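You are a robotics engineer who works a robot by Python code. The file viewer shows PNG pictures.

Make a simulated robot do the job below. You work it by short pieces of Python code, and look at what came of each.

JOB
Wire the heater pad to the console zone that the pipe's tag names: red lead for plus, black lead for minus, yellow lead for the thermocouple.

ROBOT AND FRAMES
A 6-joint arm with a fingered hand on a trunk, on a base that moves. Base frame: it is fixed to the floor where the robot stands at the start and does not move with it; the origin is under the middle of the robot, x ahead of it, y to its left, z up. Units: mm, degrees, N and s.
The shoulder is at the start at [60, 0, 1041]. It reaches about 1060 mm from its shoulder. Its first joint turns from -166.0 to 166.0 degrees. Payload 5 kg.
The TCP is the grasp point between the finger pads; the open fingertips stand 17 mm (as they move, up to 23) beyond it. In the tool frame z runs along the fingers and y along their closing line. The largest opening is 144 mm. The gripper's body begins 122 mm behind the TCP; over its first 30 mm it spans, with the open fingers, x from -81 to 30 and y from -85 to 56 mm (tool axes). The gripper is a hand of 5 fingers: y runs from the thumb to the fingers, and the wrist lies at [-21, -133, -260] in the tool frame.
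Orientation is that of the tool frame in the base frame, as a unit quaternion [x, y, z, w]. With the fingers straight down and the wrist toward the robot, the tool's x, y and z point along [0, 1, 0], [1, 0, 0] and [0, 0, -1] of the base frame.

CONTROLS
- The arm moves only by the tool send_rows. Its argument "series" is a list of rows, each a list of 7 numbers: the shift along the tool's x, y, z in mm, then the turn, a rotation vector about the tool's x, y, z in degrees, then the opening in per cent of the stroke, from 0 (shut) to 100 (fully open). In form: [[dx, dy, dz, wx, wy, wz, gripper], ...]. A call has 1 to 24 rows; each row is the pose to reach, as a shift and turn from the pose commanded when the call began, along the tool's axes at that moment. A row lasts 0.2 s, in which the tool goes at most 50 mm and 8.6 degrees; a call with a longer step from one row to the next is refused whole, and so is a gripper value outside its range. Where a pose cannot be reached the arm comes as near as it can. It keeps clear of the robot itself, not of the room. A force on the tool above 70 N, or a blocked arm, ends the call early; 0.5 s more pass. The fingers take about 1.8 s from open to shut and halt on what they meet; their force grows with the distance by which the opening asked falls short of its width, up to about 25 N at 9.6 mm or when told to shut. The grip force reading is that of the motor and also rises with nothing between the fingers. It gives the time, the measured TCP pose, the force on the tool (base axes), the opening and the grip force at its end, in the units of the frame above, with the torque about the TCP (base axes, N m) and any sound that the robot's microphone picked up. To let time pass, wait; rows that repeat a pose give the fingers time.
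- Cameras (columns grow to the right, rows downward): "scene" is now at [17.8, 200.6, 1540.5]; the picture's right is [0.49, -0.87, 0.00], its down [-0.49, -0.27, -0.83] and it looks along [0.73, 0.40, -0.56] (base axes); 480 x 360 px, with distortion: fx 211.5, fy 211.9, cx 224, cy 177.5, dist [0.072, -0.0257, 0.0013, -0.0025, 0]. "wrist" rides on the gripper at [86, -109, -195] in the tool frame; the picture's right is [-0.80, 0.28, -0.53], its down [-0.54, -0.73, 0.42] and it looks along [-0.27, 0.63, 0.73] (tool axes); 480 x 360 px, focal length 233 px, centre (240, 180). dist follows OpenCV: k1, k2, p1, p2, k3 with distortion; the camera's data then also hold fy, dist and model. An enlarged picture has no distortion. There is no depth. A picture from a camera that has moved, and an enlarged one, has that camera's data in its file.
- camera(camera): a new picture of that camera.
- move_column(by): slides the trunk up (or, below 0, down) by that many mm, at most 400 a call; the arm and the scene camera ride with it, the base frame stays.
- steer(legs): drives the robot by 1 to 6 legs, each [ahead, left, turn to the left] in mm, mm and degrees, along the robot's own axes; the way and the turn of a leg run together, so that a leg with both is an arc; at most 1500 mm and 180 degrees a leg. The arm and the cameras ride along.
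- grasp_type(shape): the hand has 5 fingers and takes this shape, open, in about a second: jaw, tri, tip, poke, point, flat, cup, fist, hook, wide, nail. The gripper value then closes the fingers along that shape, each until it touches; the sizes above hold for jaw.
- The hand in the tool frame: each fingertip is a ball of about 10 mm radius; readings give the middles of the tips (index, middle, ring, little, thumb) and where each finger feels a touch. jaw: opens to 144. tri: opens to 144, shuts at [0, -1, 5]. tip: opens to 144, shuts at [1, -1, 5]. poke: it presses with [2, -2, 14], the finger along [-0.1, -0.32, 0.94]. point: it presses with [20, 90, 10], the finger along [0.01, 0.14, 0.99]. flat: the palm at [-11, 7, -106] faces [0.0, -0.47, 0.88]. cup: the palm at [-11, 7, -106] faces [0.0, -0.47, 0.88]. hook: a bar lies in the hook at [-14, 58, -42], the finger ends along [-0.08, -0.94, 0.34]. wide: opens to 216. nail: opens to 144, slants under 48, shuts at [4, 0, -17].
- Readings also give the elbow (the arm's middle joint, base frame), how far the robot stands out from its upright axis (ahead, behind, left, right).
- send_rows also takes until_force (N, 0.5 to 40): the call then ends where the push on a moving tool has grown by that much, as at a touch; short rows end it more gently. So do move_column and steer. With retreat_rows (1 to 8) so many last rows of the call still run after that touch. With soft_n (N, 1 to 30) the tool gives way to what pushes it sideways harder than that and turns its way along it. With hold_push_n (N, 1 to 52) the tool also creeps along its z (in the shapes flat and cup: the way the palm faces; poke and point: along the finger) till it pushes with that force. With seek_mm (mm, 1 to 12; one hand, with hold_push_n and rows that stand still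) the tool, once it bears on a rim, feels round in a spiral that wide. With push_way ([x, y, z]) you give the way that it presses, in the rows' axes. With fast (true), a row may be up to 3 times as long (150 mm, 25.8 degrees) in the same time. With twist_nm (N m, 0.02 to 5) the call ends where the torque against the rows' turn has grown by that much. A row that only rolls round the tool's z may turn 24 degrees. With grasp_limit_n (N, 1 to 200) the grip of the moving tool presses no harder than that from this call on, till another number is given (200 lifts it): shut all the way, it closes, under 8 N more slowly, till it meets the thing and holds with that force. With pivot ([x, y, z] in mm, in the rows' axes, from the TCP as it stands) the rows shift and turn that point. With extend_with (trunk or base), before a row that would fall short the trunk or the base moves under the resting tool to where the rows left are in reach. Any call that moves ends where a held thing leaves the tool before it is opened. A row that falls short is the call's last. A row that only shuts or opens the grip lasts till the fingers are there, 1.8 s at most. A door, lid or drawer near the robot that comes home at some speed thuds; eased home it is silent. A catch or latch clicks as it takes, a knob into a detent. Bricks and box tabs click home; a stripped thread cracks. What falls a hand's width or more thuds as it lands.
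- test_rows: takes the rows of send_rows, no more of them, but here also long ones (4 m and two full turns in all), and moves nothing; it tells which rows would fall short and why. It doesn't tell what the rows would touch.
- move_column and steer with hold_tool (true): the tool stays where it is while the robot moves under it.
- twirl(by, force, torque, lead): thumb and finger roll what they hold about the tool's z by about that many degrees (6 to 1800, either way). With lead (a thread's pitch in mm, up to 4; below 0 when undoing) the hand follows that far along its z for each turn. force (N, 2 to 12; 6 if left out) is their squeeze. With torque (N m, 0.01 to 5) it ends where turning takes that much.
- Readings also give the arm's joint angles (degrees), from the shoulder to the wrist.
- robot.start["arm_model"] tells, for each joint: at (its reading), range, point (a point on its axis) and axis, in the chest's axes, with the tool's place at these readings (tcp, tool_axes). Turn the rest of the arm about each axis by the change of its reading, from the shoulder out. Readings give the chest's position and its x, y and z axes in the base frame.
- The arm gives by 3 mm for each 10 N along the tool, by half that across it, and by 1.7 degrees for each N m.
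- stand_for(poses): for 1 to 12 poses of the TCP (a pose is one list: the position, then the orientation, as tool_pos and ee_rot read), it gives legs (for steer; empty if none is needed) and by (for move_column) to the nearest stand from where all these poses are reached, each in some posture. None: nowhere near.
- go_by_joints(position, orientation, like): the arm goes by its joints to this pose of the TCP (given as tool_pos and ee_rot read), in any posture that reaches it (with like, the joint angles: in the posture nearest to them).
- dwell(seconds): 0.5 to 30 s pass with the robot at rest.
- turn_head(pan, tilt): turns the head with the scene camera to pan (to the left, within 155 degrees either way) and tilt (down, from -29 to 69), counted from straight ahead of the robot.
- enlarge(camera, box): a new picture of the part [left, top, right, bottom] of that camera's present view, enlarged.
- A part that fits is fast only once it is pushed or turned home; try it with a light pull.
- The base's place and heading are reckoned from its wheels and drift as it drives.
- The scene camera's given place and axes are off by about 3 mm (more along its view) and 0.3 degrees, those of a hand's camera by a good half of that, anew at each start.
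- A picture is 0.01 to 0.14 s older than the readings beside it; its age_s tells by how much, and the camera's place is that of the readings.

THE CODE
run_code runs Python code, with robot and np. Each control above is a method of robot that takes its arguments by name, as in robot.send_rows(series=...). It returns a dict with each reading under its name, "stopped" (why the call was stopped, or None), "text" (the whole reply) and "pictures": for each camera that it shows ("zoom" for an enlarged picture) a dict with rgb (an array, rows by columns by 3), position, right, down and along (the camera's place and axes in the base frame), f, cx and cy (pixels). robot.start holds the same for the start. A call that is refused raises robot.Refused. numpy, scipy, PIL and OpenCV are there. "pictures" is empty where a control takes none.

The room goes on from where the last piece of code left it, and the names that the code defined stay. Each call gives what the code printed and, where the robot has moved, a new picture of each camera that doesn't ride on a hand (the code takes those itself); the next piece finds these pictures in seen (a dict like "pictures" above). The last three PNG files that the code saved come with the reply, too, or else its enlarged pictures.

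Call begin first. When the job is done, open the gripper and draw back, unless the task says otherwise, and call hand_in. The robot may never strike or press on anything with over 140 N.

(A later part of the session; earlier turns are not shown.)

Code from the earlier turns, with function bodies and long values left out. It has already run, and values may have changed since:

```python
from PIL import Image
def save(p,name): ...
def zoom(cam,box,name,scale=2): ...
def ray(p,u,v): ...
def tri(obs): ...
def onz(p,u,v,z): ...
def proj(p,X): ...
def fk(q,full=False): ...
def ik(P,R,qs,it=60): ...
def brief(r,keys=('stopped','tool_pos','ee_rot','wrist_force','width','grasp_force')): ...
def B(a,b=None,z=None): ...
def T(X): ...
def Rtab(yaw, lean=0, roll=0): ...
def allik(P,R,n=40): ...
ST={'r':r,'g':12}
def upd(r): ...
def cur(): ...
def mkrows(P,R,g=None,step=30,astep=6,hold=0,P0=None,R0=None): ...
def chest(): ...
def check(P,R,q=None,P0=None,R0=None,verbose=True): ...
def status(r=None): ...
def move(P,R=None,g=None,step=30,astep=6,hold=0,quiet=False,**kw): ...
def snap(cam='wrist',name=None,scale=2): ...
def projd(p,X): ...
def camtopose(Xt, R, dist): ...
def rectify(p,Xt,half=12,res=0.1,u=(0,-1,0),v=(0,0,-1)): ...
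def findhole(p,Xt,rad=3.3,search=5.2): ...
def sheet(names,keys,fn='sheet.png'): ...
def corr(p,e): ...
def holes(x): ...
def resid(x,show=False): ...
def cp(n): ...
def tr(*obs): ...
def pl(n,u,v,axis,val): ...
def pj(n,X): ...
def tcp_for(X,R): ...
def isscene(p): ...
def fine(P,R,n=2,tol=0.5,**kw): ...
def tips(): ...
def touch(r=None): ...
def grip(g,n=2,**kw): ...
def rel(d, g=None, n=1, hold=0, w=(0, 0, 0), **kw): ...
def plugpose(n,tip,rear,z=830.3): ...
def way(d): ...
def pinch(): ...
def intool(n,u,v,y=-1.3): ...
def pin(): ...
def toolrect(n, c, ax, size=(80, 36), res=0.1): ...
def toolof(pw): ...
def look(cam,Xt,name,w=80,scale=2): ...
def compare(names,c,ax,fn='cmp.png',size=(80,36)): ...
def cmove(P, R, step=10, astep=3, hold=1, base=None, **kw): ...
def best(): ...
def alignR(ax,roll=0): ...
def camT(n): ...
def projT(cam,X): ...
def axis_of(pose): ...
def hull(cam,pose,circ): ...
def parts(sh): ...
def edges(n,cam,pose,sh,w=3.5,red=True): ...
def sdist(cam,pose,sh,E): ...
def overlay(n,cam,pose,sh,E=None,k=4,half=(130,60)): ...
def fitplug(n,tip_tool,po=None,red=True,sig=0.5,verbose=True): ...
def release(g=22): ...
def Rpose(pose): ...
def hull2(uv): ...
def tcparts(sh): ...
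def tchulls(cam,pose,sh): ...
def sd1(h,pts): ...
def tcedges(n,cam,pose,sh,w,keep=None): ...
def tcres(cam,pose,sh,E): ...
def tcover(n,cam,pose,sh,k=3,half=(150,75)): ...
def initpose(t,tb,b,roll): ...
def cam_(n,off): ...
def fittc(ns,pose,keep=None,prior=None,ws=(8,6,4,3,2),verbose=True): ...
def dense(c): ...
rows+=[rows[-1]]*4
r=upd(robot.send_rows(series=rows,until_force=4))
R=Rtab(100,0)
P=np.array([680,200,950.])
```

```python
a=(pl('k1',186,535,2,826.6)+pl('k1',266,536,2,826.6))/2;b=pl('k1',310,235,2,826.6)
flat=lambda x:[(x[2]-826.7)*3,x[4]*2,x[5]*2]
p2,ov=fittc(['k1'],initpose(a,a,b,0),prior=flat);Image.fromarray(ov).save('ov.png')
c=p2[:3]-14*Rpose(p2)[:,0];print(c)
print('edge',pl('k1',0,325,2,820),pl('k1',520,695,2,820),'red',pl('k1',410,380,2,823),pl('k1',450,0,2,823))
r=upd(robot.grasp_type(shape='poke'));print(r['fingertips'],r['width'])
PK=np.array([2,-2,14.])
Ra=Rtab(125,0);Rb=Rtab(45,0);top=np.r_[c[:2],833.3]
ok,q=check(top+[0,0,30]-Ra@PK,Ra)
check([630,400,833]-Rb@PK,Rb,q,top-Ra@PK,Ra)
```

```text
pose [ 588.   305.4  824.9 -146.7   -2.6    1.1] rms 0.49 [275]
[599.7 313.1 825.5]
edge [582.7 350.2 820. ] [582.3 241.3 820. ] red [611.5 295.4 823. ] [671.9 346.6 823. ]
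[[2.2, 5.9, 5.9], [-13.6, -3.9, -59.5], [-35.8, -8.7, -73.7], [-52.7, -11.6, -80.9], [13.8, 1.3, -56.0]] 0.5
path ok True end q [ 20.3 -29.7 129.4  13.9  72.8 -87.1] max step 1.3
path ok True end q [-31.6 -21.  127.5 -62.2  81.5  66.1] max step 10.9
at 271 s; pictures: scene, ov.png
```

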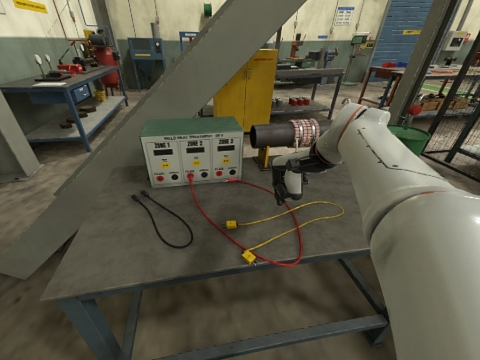

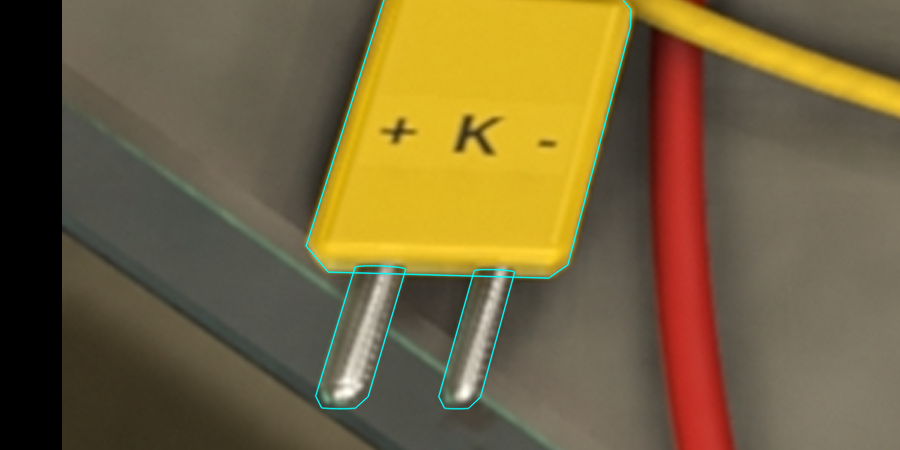

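```python
PK=np.array([2,1,14.5])
cmove(top+[0,0,40]-Ra@PK,Ra,step=25);cmove(top+[0,0,10]-Ra@PK,Ra)
look('wrist',top,'k1',120)
r=rel([0,0,-14],n=10,until_force=2.5);touch()
look('wrist',top,'k2',120);look('scene',top,'k3',60)
```

```text
t 272.7 pos [632.4 262.7 916.4] yaw/roll/lean [114.2  -0.3  -0. ] F [-0.7  0.2 -0.5] w 0.5 gf 0.0 q [ 25. -26. 121.  11.  73. -80.] 
t 273.2 pos [632.5 263.  916.2] yaw/roll/lean [114.2  -0.3  -0. ] F [-0.  -0.3 -0.1] w 0.5 gf 0.0 q [ 25. -26. 121.  11.  73. -79.] 
t 275.7 pos [633.7 262.6 902.5] yaw/roll/lean [114.2  -0.3  -0. ] F [ 0.4 -0.5 -0.6] w 0.5 gf 0.1 q [ 25. -26. 123.  12.  71. -80.] 
[]
at 276 s; pictures: scene, k1.png, k2.png, k3.png
```

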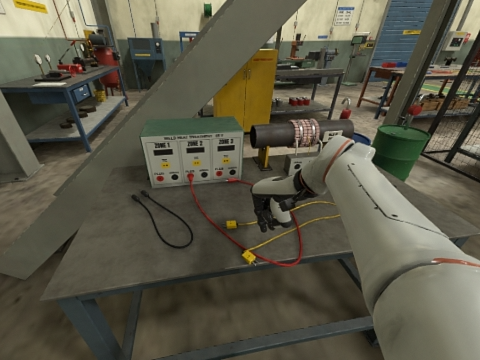

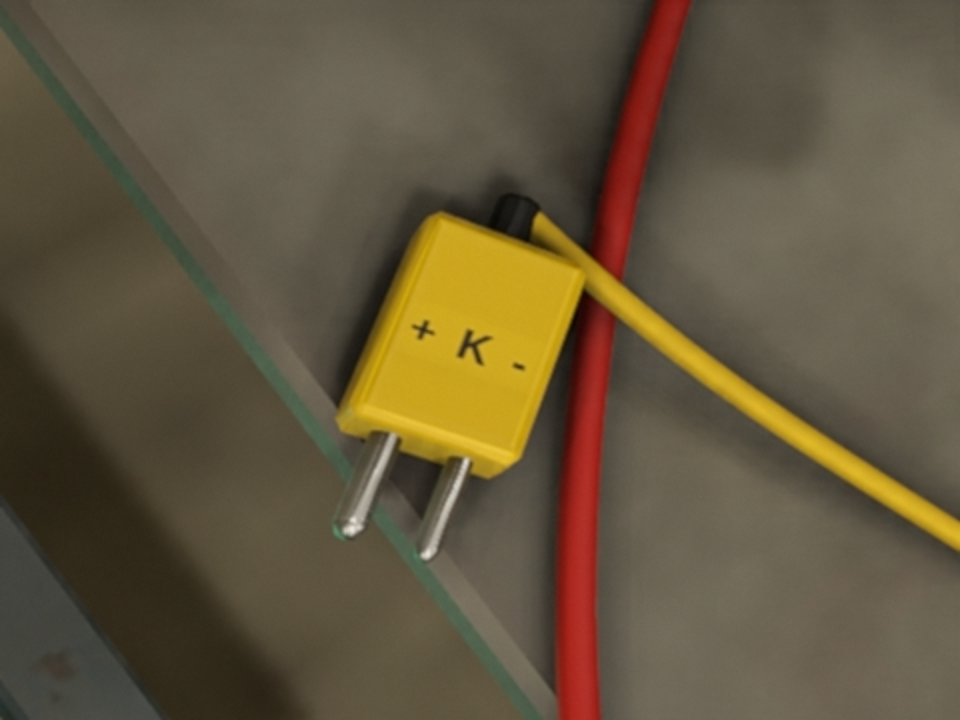

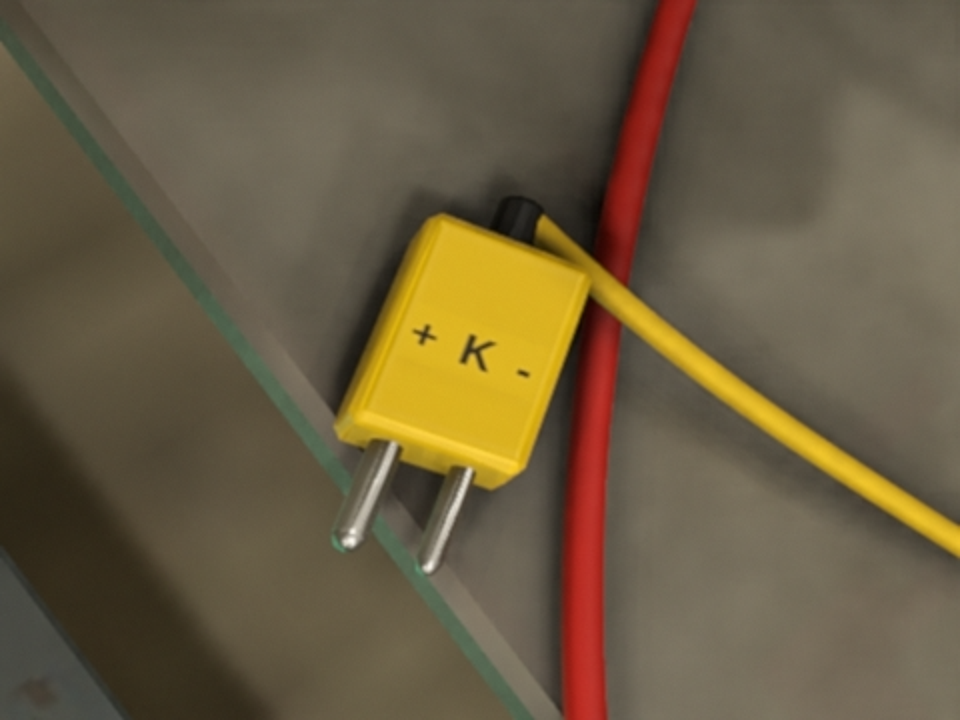

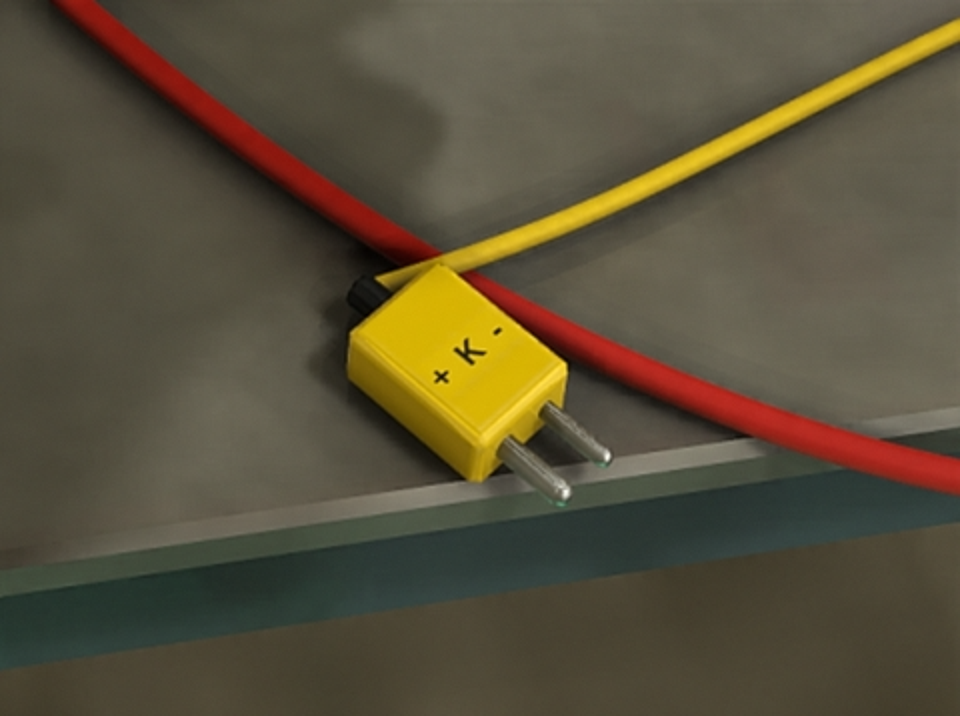

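```python
print(robot.test_rows(series=mkrows(top+[0,0,10]-Ra@PK,Ra))['text'])
for yw in (100,80,60):
    Rr=Rtab(yw,0);print(yw,robot.test_rows(series=mkrows(top+[0,0,0]-Rr@PK,Rr))['text'][:400])
for ln,rl in ((0,15),(0,25)):
    Rr=Rtab(110,ln,rl);print(ln,rl,robot.test_rows(series=mkrows(top+[0,0,0]-Rr@PK,Rr))['text'][:400])
```

```text
would fall short: row 1, 2, 3 (row 1: the arm would meet the robot's body; short by 24.0 mm and 4.0 degrees; the last pose is in reach with the trunk moved by 100.0 mm; with extend_with the robot looks for a place from which the rows are in reach)
fingertips at the last pose, as now bent (base frame): [[458.0, 498.0, 852.0], [467.0, 485.0, 924.0], [484.0, 467.0, 935.0], [496.0, 455.0, 945.0], [451.0, 497.0, 915.0]]
100 would fall short: row 1, 2, 3 (row 1: the arm would meet the robot's body; short by 27.0 mm and 5.0 degrees; no clear posture reaches the last pose from here; it does with the base -71.0 mm ahead and 71.0 to the left; it does with the tool turned by [-15.0, 26.0, 0.0] degrees about the base axes; with extend_with the robot looks for a place from which the rows are in reach)
fingertips at the last 
80 would fall short: row 1, 2, 3, 4, 5, 6 (row 1: the arm would meet the robot's body; short by 13.0 mm and 6.0 degrees; no clear posture reaches the last pose from here; it does with the base -100.0 mm ahead and 0.0 to the left; it does with the tool turned by [-5.0, 30.0, 0.0] degrees about the base axes; with extend_with the robot looks for a place from which the rows are in reach)
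fingertips at t
60 would fall short: row 1, 2, 3, 4, 5, 6, 7, 8, 9, 10 (row 1: the arm would meet the robot's body; short by 8.0 mm and 5.0 degrees; no clear posture reaches the last pose from here; it does with the base -71.0 mm ahead and 71.0 to the left; it does with the tool turned by [-9.0, 12.0, 0.0] degrees about the base axes; with extend_with the robot looks for a place from which the rows are in reach)
fin
0 15 would fall short: row 1, 2, 3 (row 1: the arm would meet the robot's body; short by 24.0 mm and 5.0 degrees; another posture of the arm reaches the last pose; with extend_with the robot looks for a place from which the rows are in reach)
fingertips at the last pose, as now bent (base frame): [[460.0, 500.0, 842.0], [480.0, 497.0, 913.0], [493.0, 477.0, 925.0], [505.0, 464.0, 935.0], [466.0, 511.0,
0 25 every row is in reach
fingertips at the last pose, as now bent (base frame): [[461.0, 501.0, 841.0], [490.0, 505.0, 909.0], [505.0, 487.0, 921.0], [518.0, 476.0, 931.0], [475.0, 519.0, 900.0]]
at 276 s; pictures: scene
```

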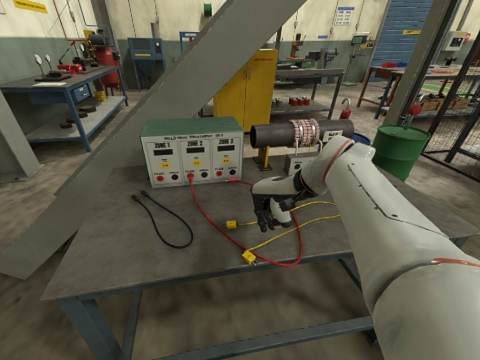

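```python
_status=status
def status(r=None):
    r=r or ST['r'];_status(r)
    for l in r['text'].split('\n'):
        if 'short' in l or 'heard' in l: print('  !!',l)
r=upd(robot.move_column(by=120,hold_tool=True));status()
rows=mkrows(top-Ra@PK,Ra)
p,R=cur()
for X_,yw in (([610,345,833],100),([622,375,833],75),([630,400,833],50)):
    Rr=Rtab(yw,0);rows.append(mkrows(np.array(X_)-Rr@PK,Rr)[-1])
print(robot.test_rows(series=rows)['text'])
```

```text
t 278.1 pos [633.  262.9 901.3] yaw/roll/lean [114.2  -0.4   0.3] F [-0.7 -0.2  0. ] w 0.5 gf 0.1 q [ 25. -21. 137.  26.  53. -88.] 
would fall short: row 4, 5, 6 (row 4: joint 3 at its end (1 is at the shoulder); short by 26.0 mm and 20.0 degrees; another posture of the arm reaches the last pose; with extend_with the robot looks for a place from which the rows are in reach)
fingertips at the last pose, as now bent (base frame): [[459.0, 590.0, 843.0], [448.0, 578.0, 914.0], [435.0, 557.0, 925.0], [427.0, 542.0, 935.0], [456.0, 597.0, 905.0]]
at 278 s; pictures: scene
```

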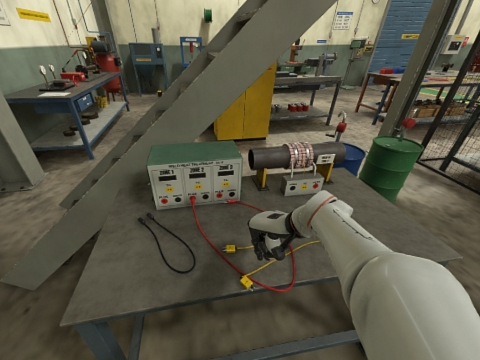

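```python
r=upd(robot.steer(legs=[[-120,0,0]],hold_tool=True));status();print(r['robot x, y, heading'])
look('wrist',top,'k1',120)
a=pj('k1',p2[:3]);print(a)
p2,ov=fittc(['k1'],p2,prior=flat,ws=(12,8,6,4,3,2));Image.fromarray(ov).save('ov.png')
c=p2[:3]-14*Rpose(p2)[:,0];top=np.r_[c[:2],833.3];print(top)
rows=mkrows(top-Ra@PK,Ra)
for X_,yw in (([610,345,833],100),([622,375,833],75),([630,400,833],50)):
    Rr=Rtab(yw,0);rows.append(mkrows(np.array(X_)-Rr@PK,Rr)[-1])
print(robot.test_rows(series=rows)['text'])
```

```text
t 281.1 pos [630.8 261.5 902.1] yaw/roll/lean [114.2  -0.1   0.3] F [-0.3  0.9 -0.2] w 0.5 gf 0.1 q [ 18.  -2. 120.  27.  47. -80.] 
[-37.4, 319.5, 19.5]
[415.2 458.1]
pose [ 587.7  305.4  826.6 -146.8    0.4   -2.8] rms 0.40 [326]
[599.4 313.1 833.3]
every row is in reach
fingertips at the last pose, as now bent (base frame): [[457.0, 590.0, 843.0], [447.0, 578.0, 914.0], [433.0, 557.0, 925.0], [426.0, 542.0, 935.0], [454.0, 596.0, 905.0]]
at 281 s; pictures: scene, k1.png, ov.png
```

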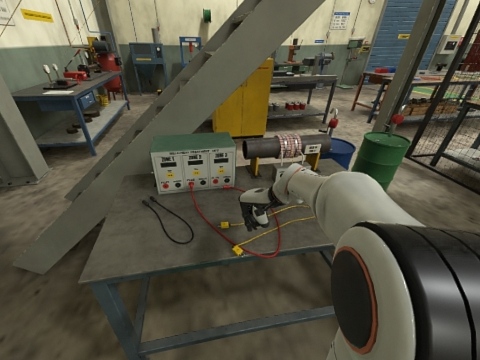

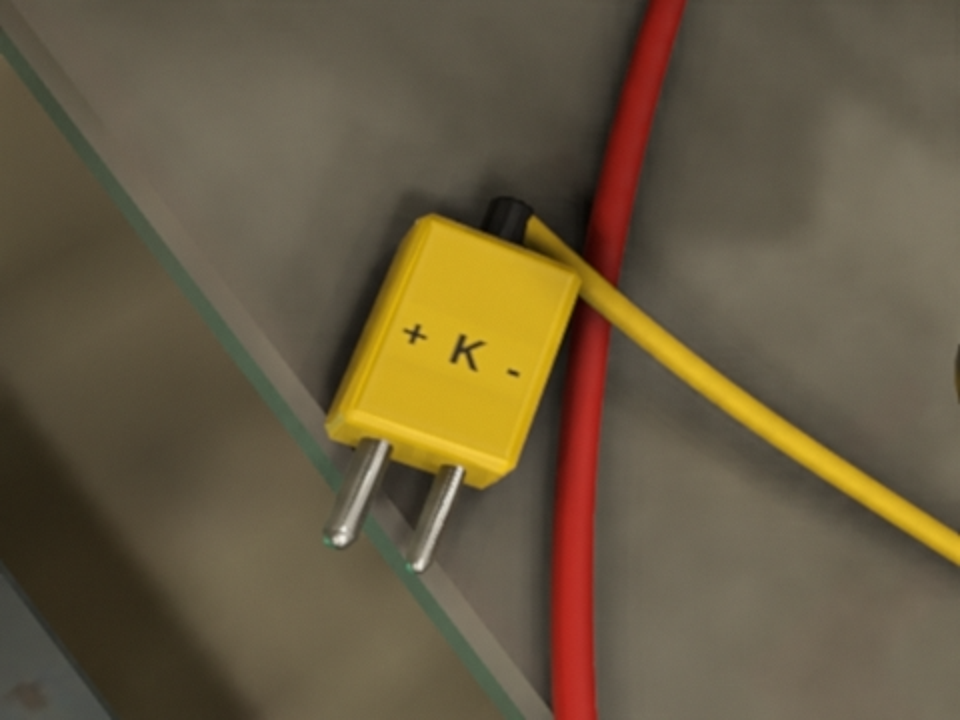

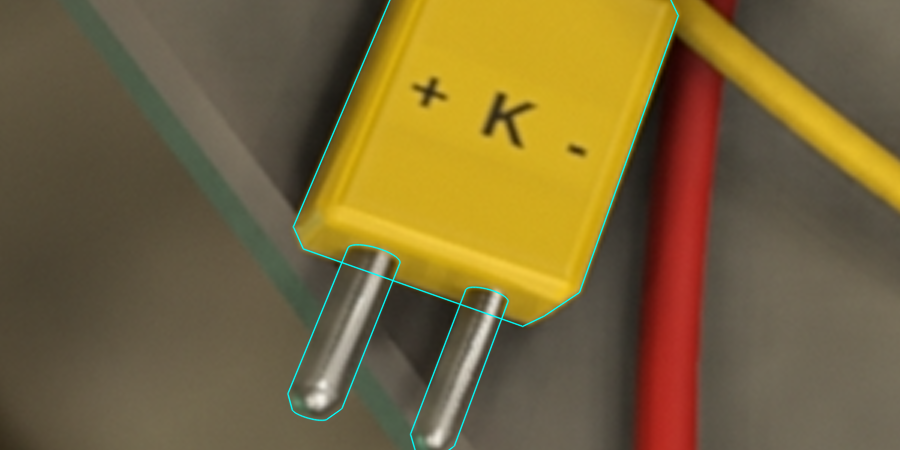

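```python
cmove(top+[0,0,30]-Ra@PK,Ra,step=25);cmove(top+[0,0,8]-Ra@PK,Ra)
r=rel([0,0,-14],n=10,until_force=2.5);touch()
look('wrist',top,'k2',120);look('scene',top,'k3',50)
```

```text
t 282.2 pos [597.8 313.  876.6] yaw/roll/lean [125.1   0.1  -0. ] F [-0.5  0.2  0.1] w 0.5 gf 0.1 q [ 14.  -5. 126.  31.  48. -91.] 
t 283.2 pos [597.8 309.2 857.1] yaw/roll/lean [125.    0.2   0.3] F [ 0.3 -0.1 -0.4] w 0.5 gf 0.1 q [ 15.  -2. 127.  34.  46. -94.] 
t 285.2 pos [598.6 308.8 849.2] yaw/roll/lean [125.    0.2   0.2] F [ 0.6 -0.5 -0.1] w 0.5 gf 0.0 q [ 15.  -2. 127.  36.  45. -95.] STOP:stopped in row 7: the force on the tool changed by as much as was asked; the commanded pose now lies on the row's line, as far along as the tool got
[]
at 285 s; pictures: scene, k2.png, k3.png
```

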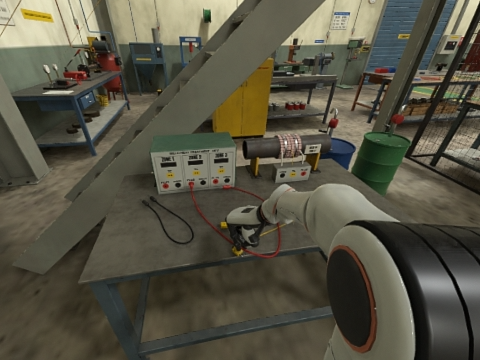

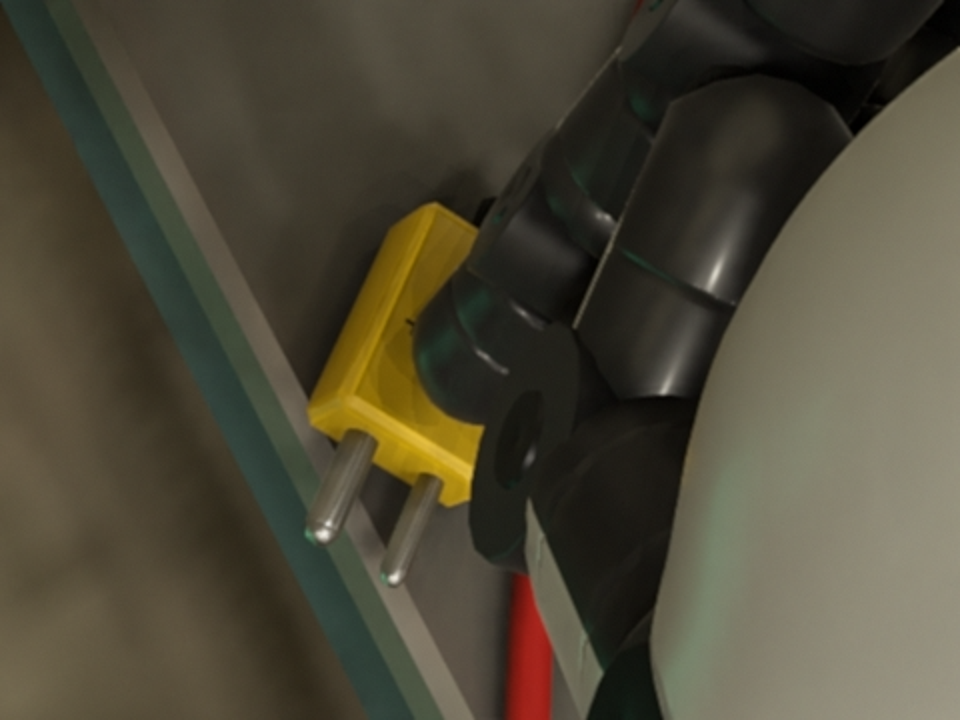

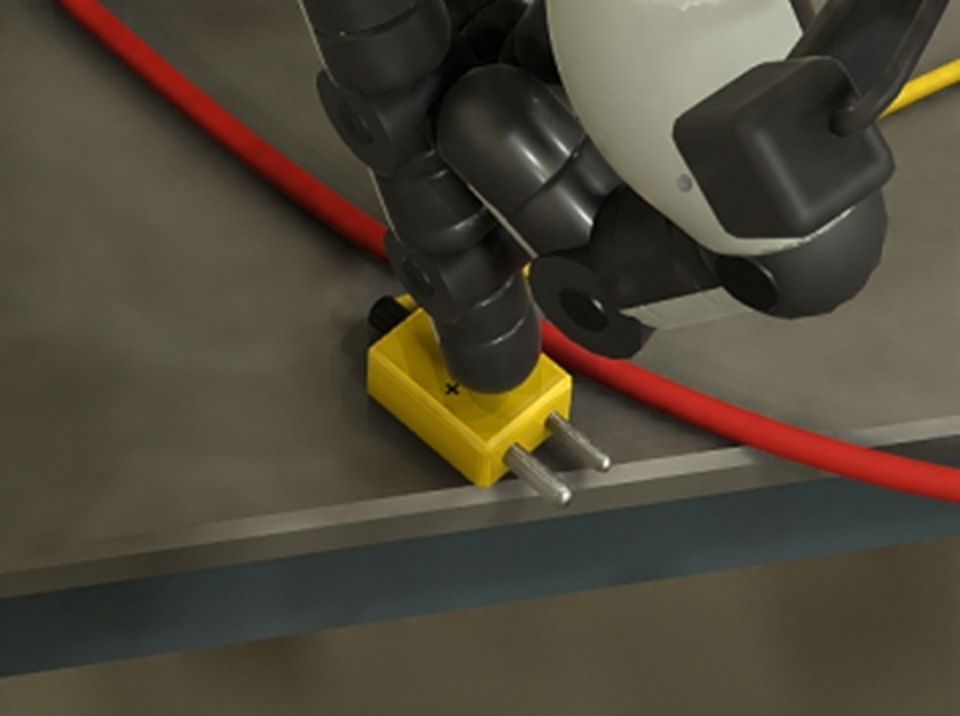

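```python
r=rel([10,23,0],w=(0,0,-22),n=10,hold_push_n=2.5,push_way=way([0,0,-1]),pivot=[float(v) for v in PK]);touch()
p,R=cur();look('scene',p+R@PK,'k3',60)
```

```text
t 287.7 pos [608.5 334.2 846.1] yaw/roll/lean [102.8   0.2   0.6] F [0.3 0.8 0.4] w 0.5 gf 0.0 q [  5.  -6. 132.  26.  25. -51.] 
[]
at 288 s; pictures: scene, k3.png
```

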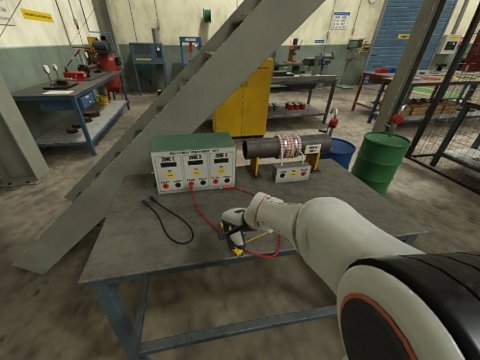

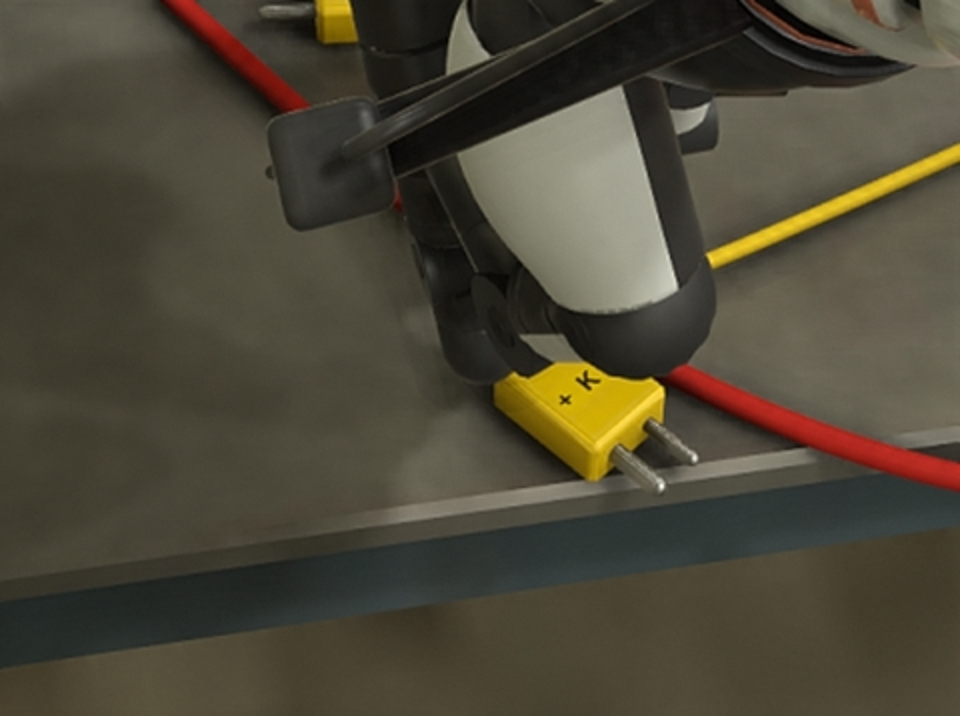

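```python
rel([0,0,20],n=2)
R=Rtab(105,0);BC=np.array([2.2,5.0,6.0])
cmove(np.array([590,262,870])-R@BC,R,step=15)
look('wrist',top,'k1',120)
p2,ov=fittc(['k1'],p2,prior=flat,ws=(10,6,4,3,2))
Rp=Rpose(p2)
print('thin tip',p2[:3]+Rp@[15,5.5,0],'corner',p2[:3]+Rp@[0,12.4,0])
```

```text
t 288.6 pos [608.5 332.6 866.7] yaw/roll/lean [102.9   0.    0.5] F [-0.  -0.1 -0.4] w 0.5 gf 0.1 q [  5.  -8. 131.  21.  28. -48.] 
t 290.4 pos [585.  259.6 878.4] yaw/roll/lean [105.   -0.1  -0.4] F [-0.5  0.4  1.2] w 0.5 gf 0.1 q [ 18. -10. 131.  28.  38. -71.] 
pose [ 586.4  304.7  827.3 -146.2    2.5   -0.8] rms 0.43 [308]
thin tip [577.  291.8 827.8] corner [593.3 294.4 827.1]
at 290 s; pictures: scene, k1.png
```

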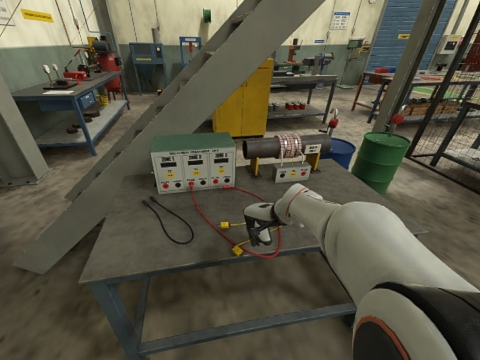

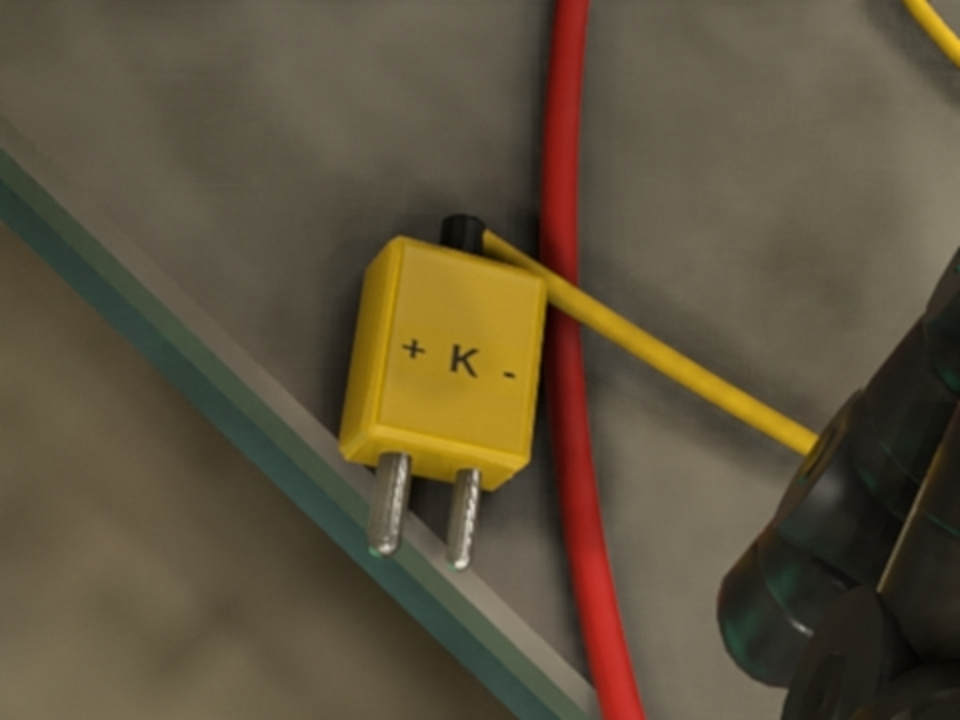

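```python
print([pl('k1',u,v,2,823) for u,v in [(563,400),(578,520),(597,620)]])
X=np.array([581.5,280,831.0])
cmove(X+[0,0,14]-R@BC,R,step=10)
cmove(X-R@BC,R,step=2,until_force=2.5);touch()
look('wrist',top,'k1',120);look('scene',top,'k3',50)
```

```text
[array([611.5, 297.4, 823. ]), array([598.5, 283.4, 823. ]), array([588.9, 271.5, 823. ])]
t 291.5 pos [577.2 278.4 852.2] yaw/roll/lean [105.    0.   -0.4] F [ 0.1 -0.1  0.3] w 0.5 gf 0.2 q [ 15. -10. 135.  32.  32. -70.] 
t 293.4 pos [575.3 278.8 837.1] yaw/roll/lean [104.9   0.3   0.3] F [ 0.8 -0.3 -0.2] w 0.5 gf 0.0 q [ 16.  -9. 136.  36.  31. -73.] 
[]
at 293 s; pictures: scene, k1.png, k3.png
```

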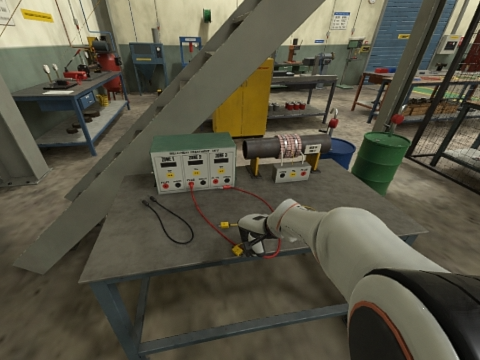

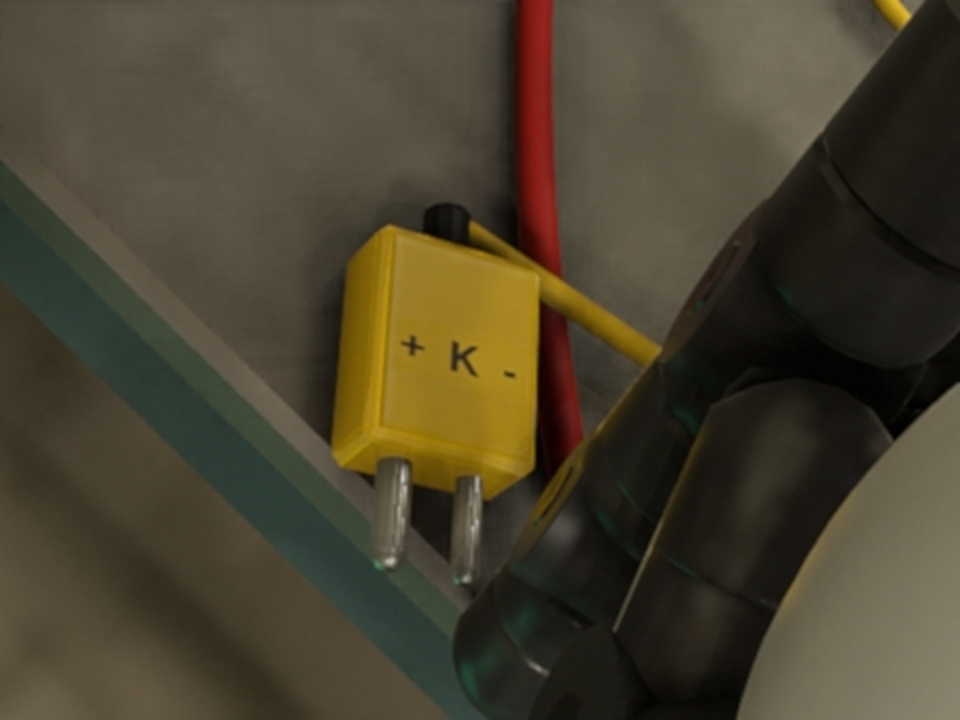

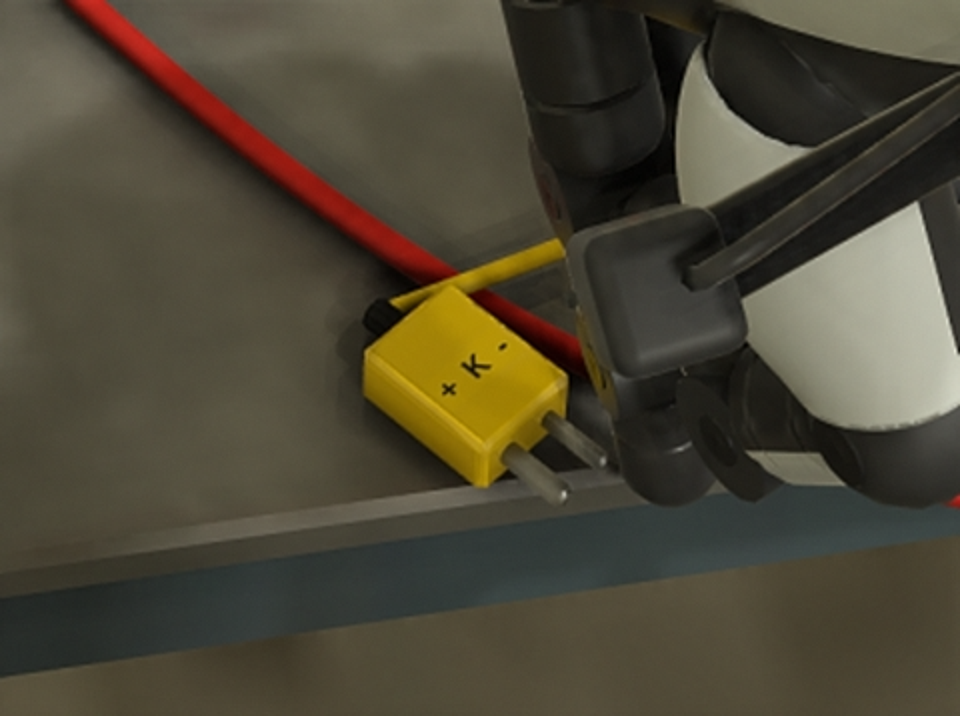

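```python
rel([9,7,0],n=4,until_force=3)
look('wrist',top,'k1',120)
rel([7,15,0],n=6,until_force=3)
look('wrist',top,'k2',120);look('scene',top,'k3',60)
```

```text
t 294.9 pos [584.7 285.5 838.8] yaw/roll/lean [104.9   0.3   0.3] F [ 0.1 -0.3  0.4] w 0.5 gf 0.0 q [ 14.  -7. 135.  35.  30. -71.] 
t 296.5 pos [592.  301.9 839.5] yaw/roll/lean [104.9   0.3   0.4] F [-0.1 -0.3  0.9] w 0.5 gf 0.1 q [ 11.  -7. 134.  33.  28. -67.]
at 297 s; pictures: scene, k1.png, k2.png, k3.png
```

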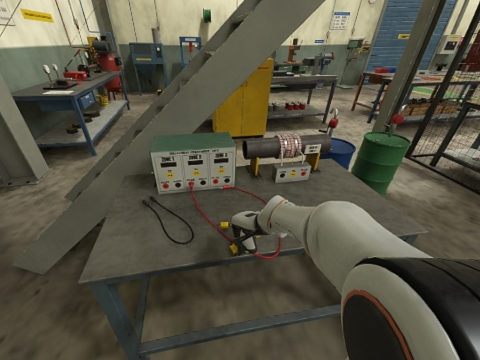

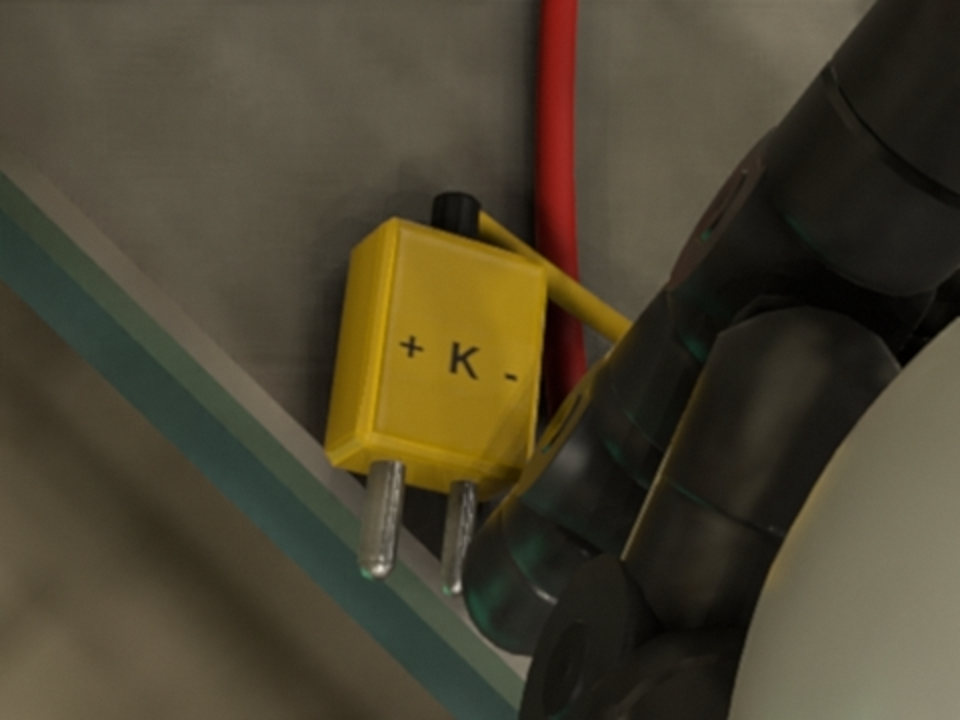

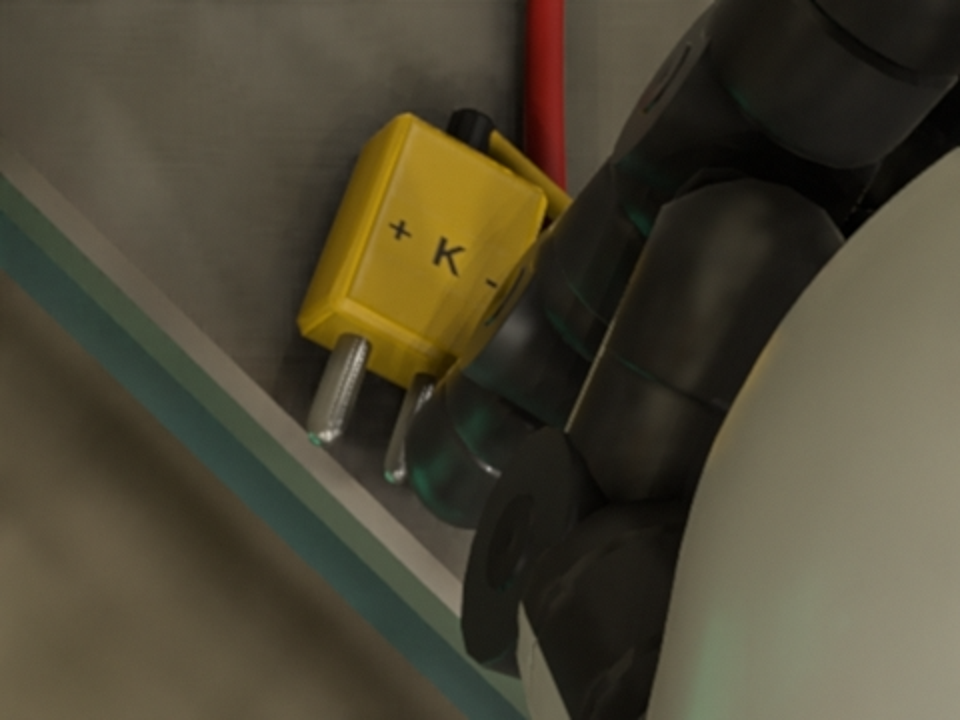

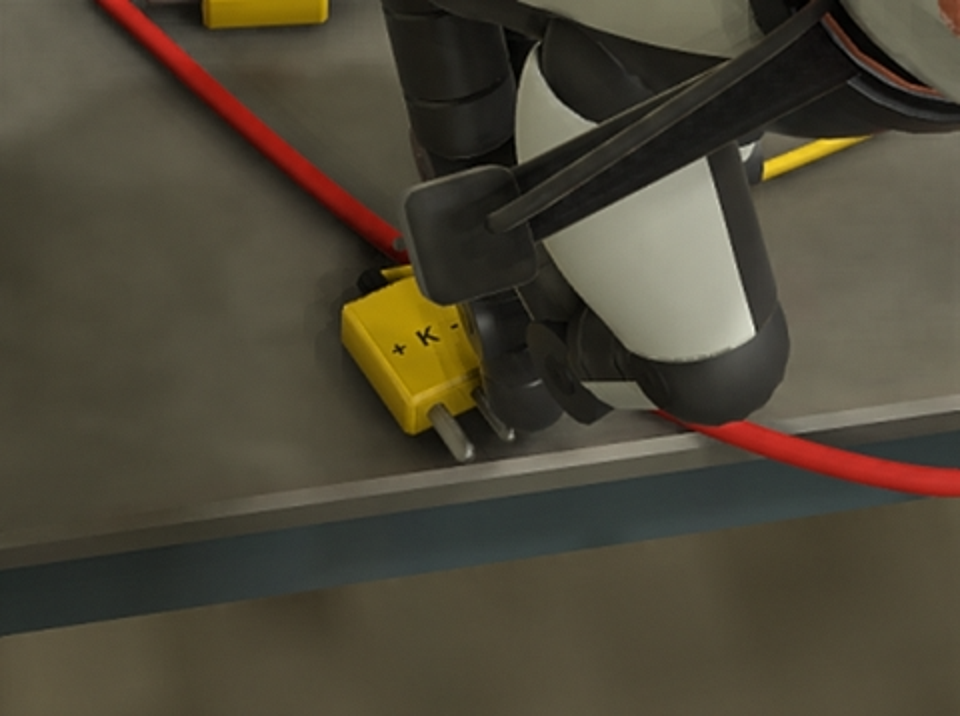

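```python
rel([4,25,0],n=8,until_force=3)
p,R=cur();look('wrist',p+[10,10,-10],'k1',130)
rel([12,25,0],n=8,until_force=3)
p,R=cur();look('wrist',p+[10,10,-10],'k2',130);look('scene',p+[10,10,-10],'k3',70)
```

```text
t 298.6 pos [595.6 325.4 839.1] yaw/roll/lean [104.9   0.3   0.4] F [-0.7  0.5 -0.9] w 0.5 gf 0.1 q [  7.  -7. 134.  31.  26. -60.] 
t 300.6 pos [608.3 350.8 839.1] yaw/roll/lean [104.9   0.3   0.4] F [ 0.1 -0.9  0.6] w 0.5 gf 0.0 q [  3.  -5. 132.  27.  24. -52.]
at 301 s; pictures: scene, k1.png, k2.png, k3.png
```

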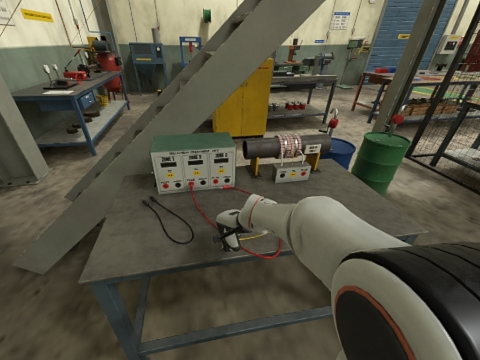

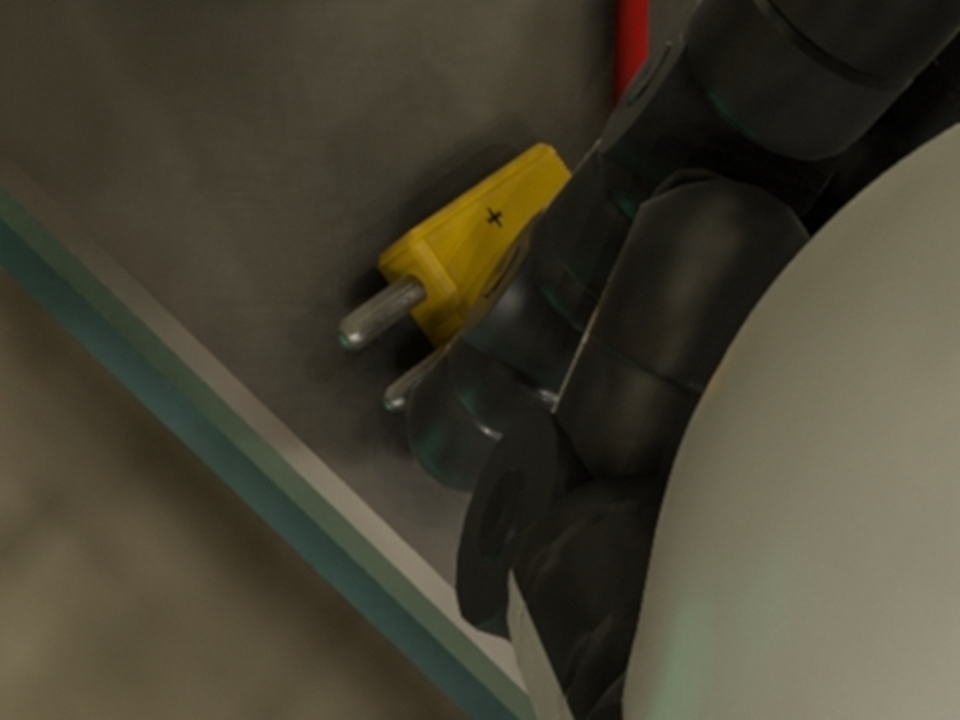

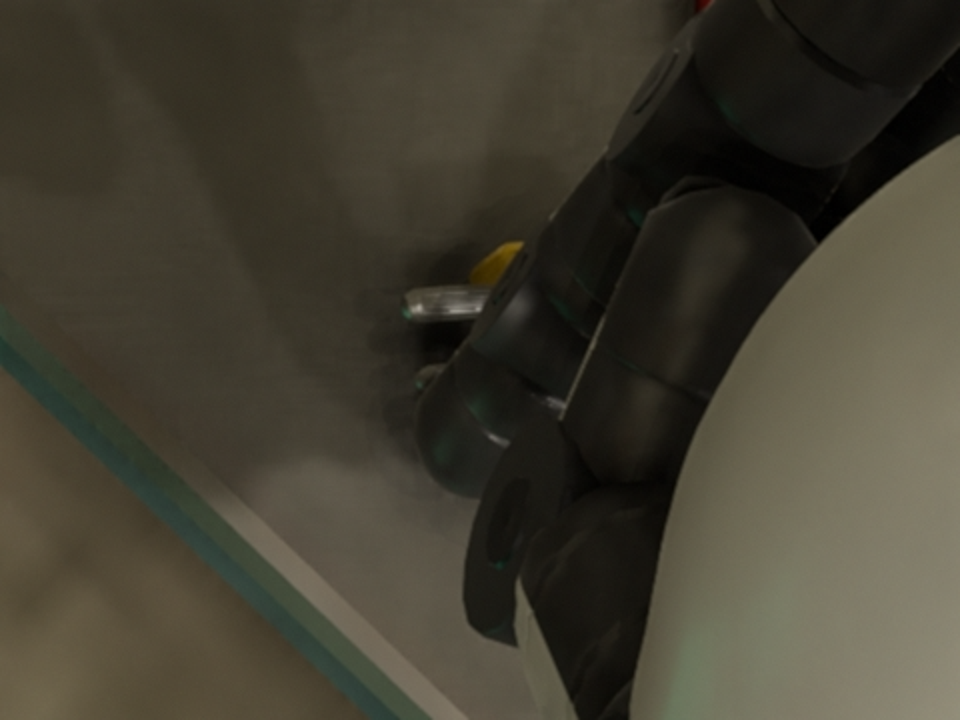

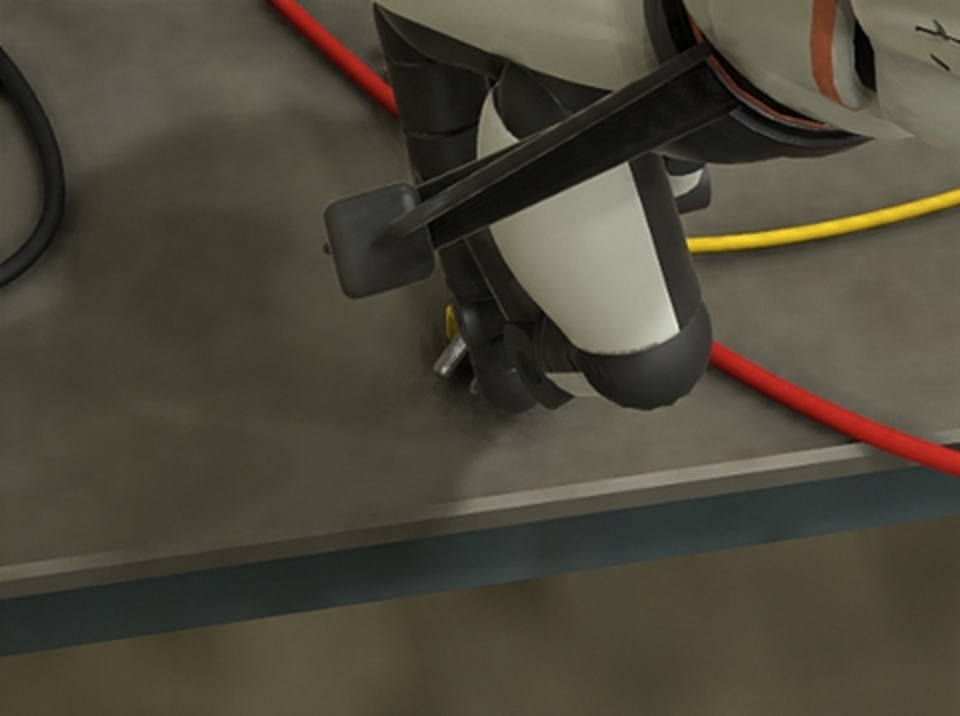

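```python
rel([10,10,0],n=5,until_force=3)
rel([-5,-3,0],n=1);rel([0,0,50],n=4)
upd(robot.grasp_type(shape='nail'));grip(28,8)
R=Rtab(110,0);cmove([650,280,890],R,step=20)
look('wrist',[640,350,830],'k1',160);look('scene',[680,340,830],'k3',120)
```

```text
t 302.0 pos [618.3 361.  837.6] yaw/roll/lean [105.    0.4   0.3] F [-0.2  0.2  0.6] w 0.5 gf 0.0 q [  1.  -4. 131.  25.  23. -48.] 
t 302.6 pos [612.3 358.3 839.4] yaw/roll/lean [105.    0.3   0.3] F [-0.1  0.6  0.2] w 0.5 gf 0.1 q [  2.  -5. 132.  26.  23. -49.] 
t 303.8 pos [614.4 358.9 890.3] yaw/roll/lean [104.9   0.3   0.3] F [ 0.9  0.5 -0.5] w 0.5 gf 0.0 q [  2.  -9. 128.  15.  31. -42.] 
t 307.7 pos [614.9 358.1 889.4] yaw/roll/lean [105.    0.2   0.4] F [-0.1 -0.1 -0.1] w 40.3 gf 0.0 q [  2.  -9. 128.  15.  32. -42.] 
[1.7, 31.4, -15.4] [2.5, -32.2, -18.0]
[]
t 309.3 pos [648.5 281.7 889.7] yaw/roll/lean [110.1  -0.    0.5] F [1.  0.7 1.1] w 40.2 gf 0.0 q [ 14.  -1. 120.  26.  40. -70.]
at 309 s; pictures: scene, k1.png, k3.png
```

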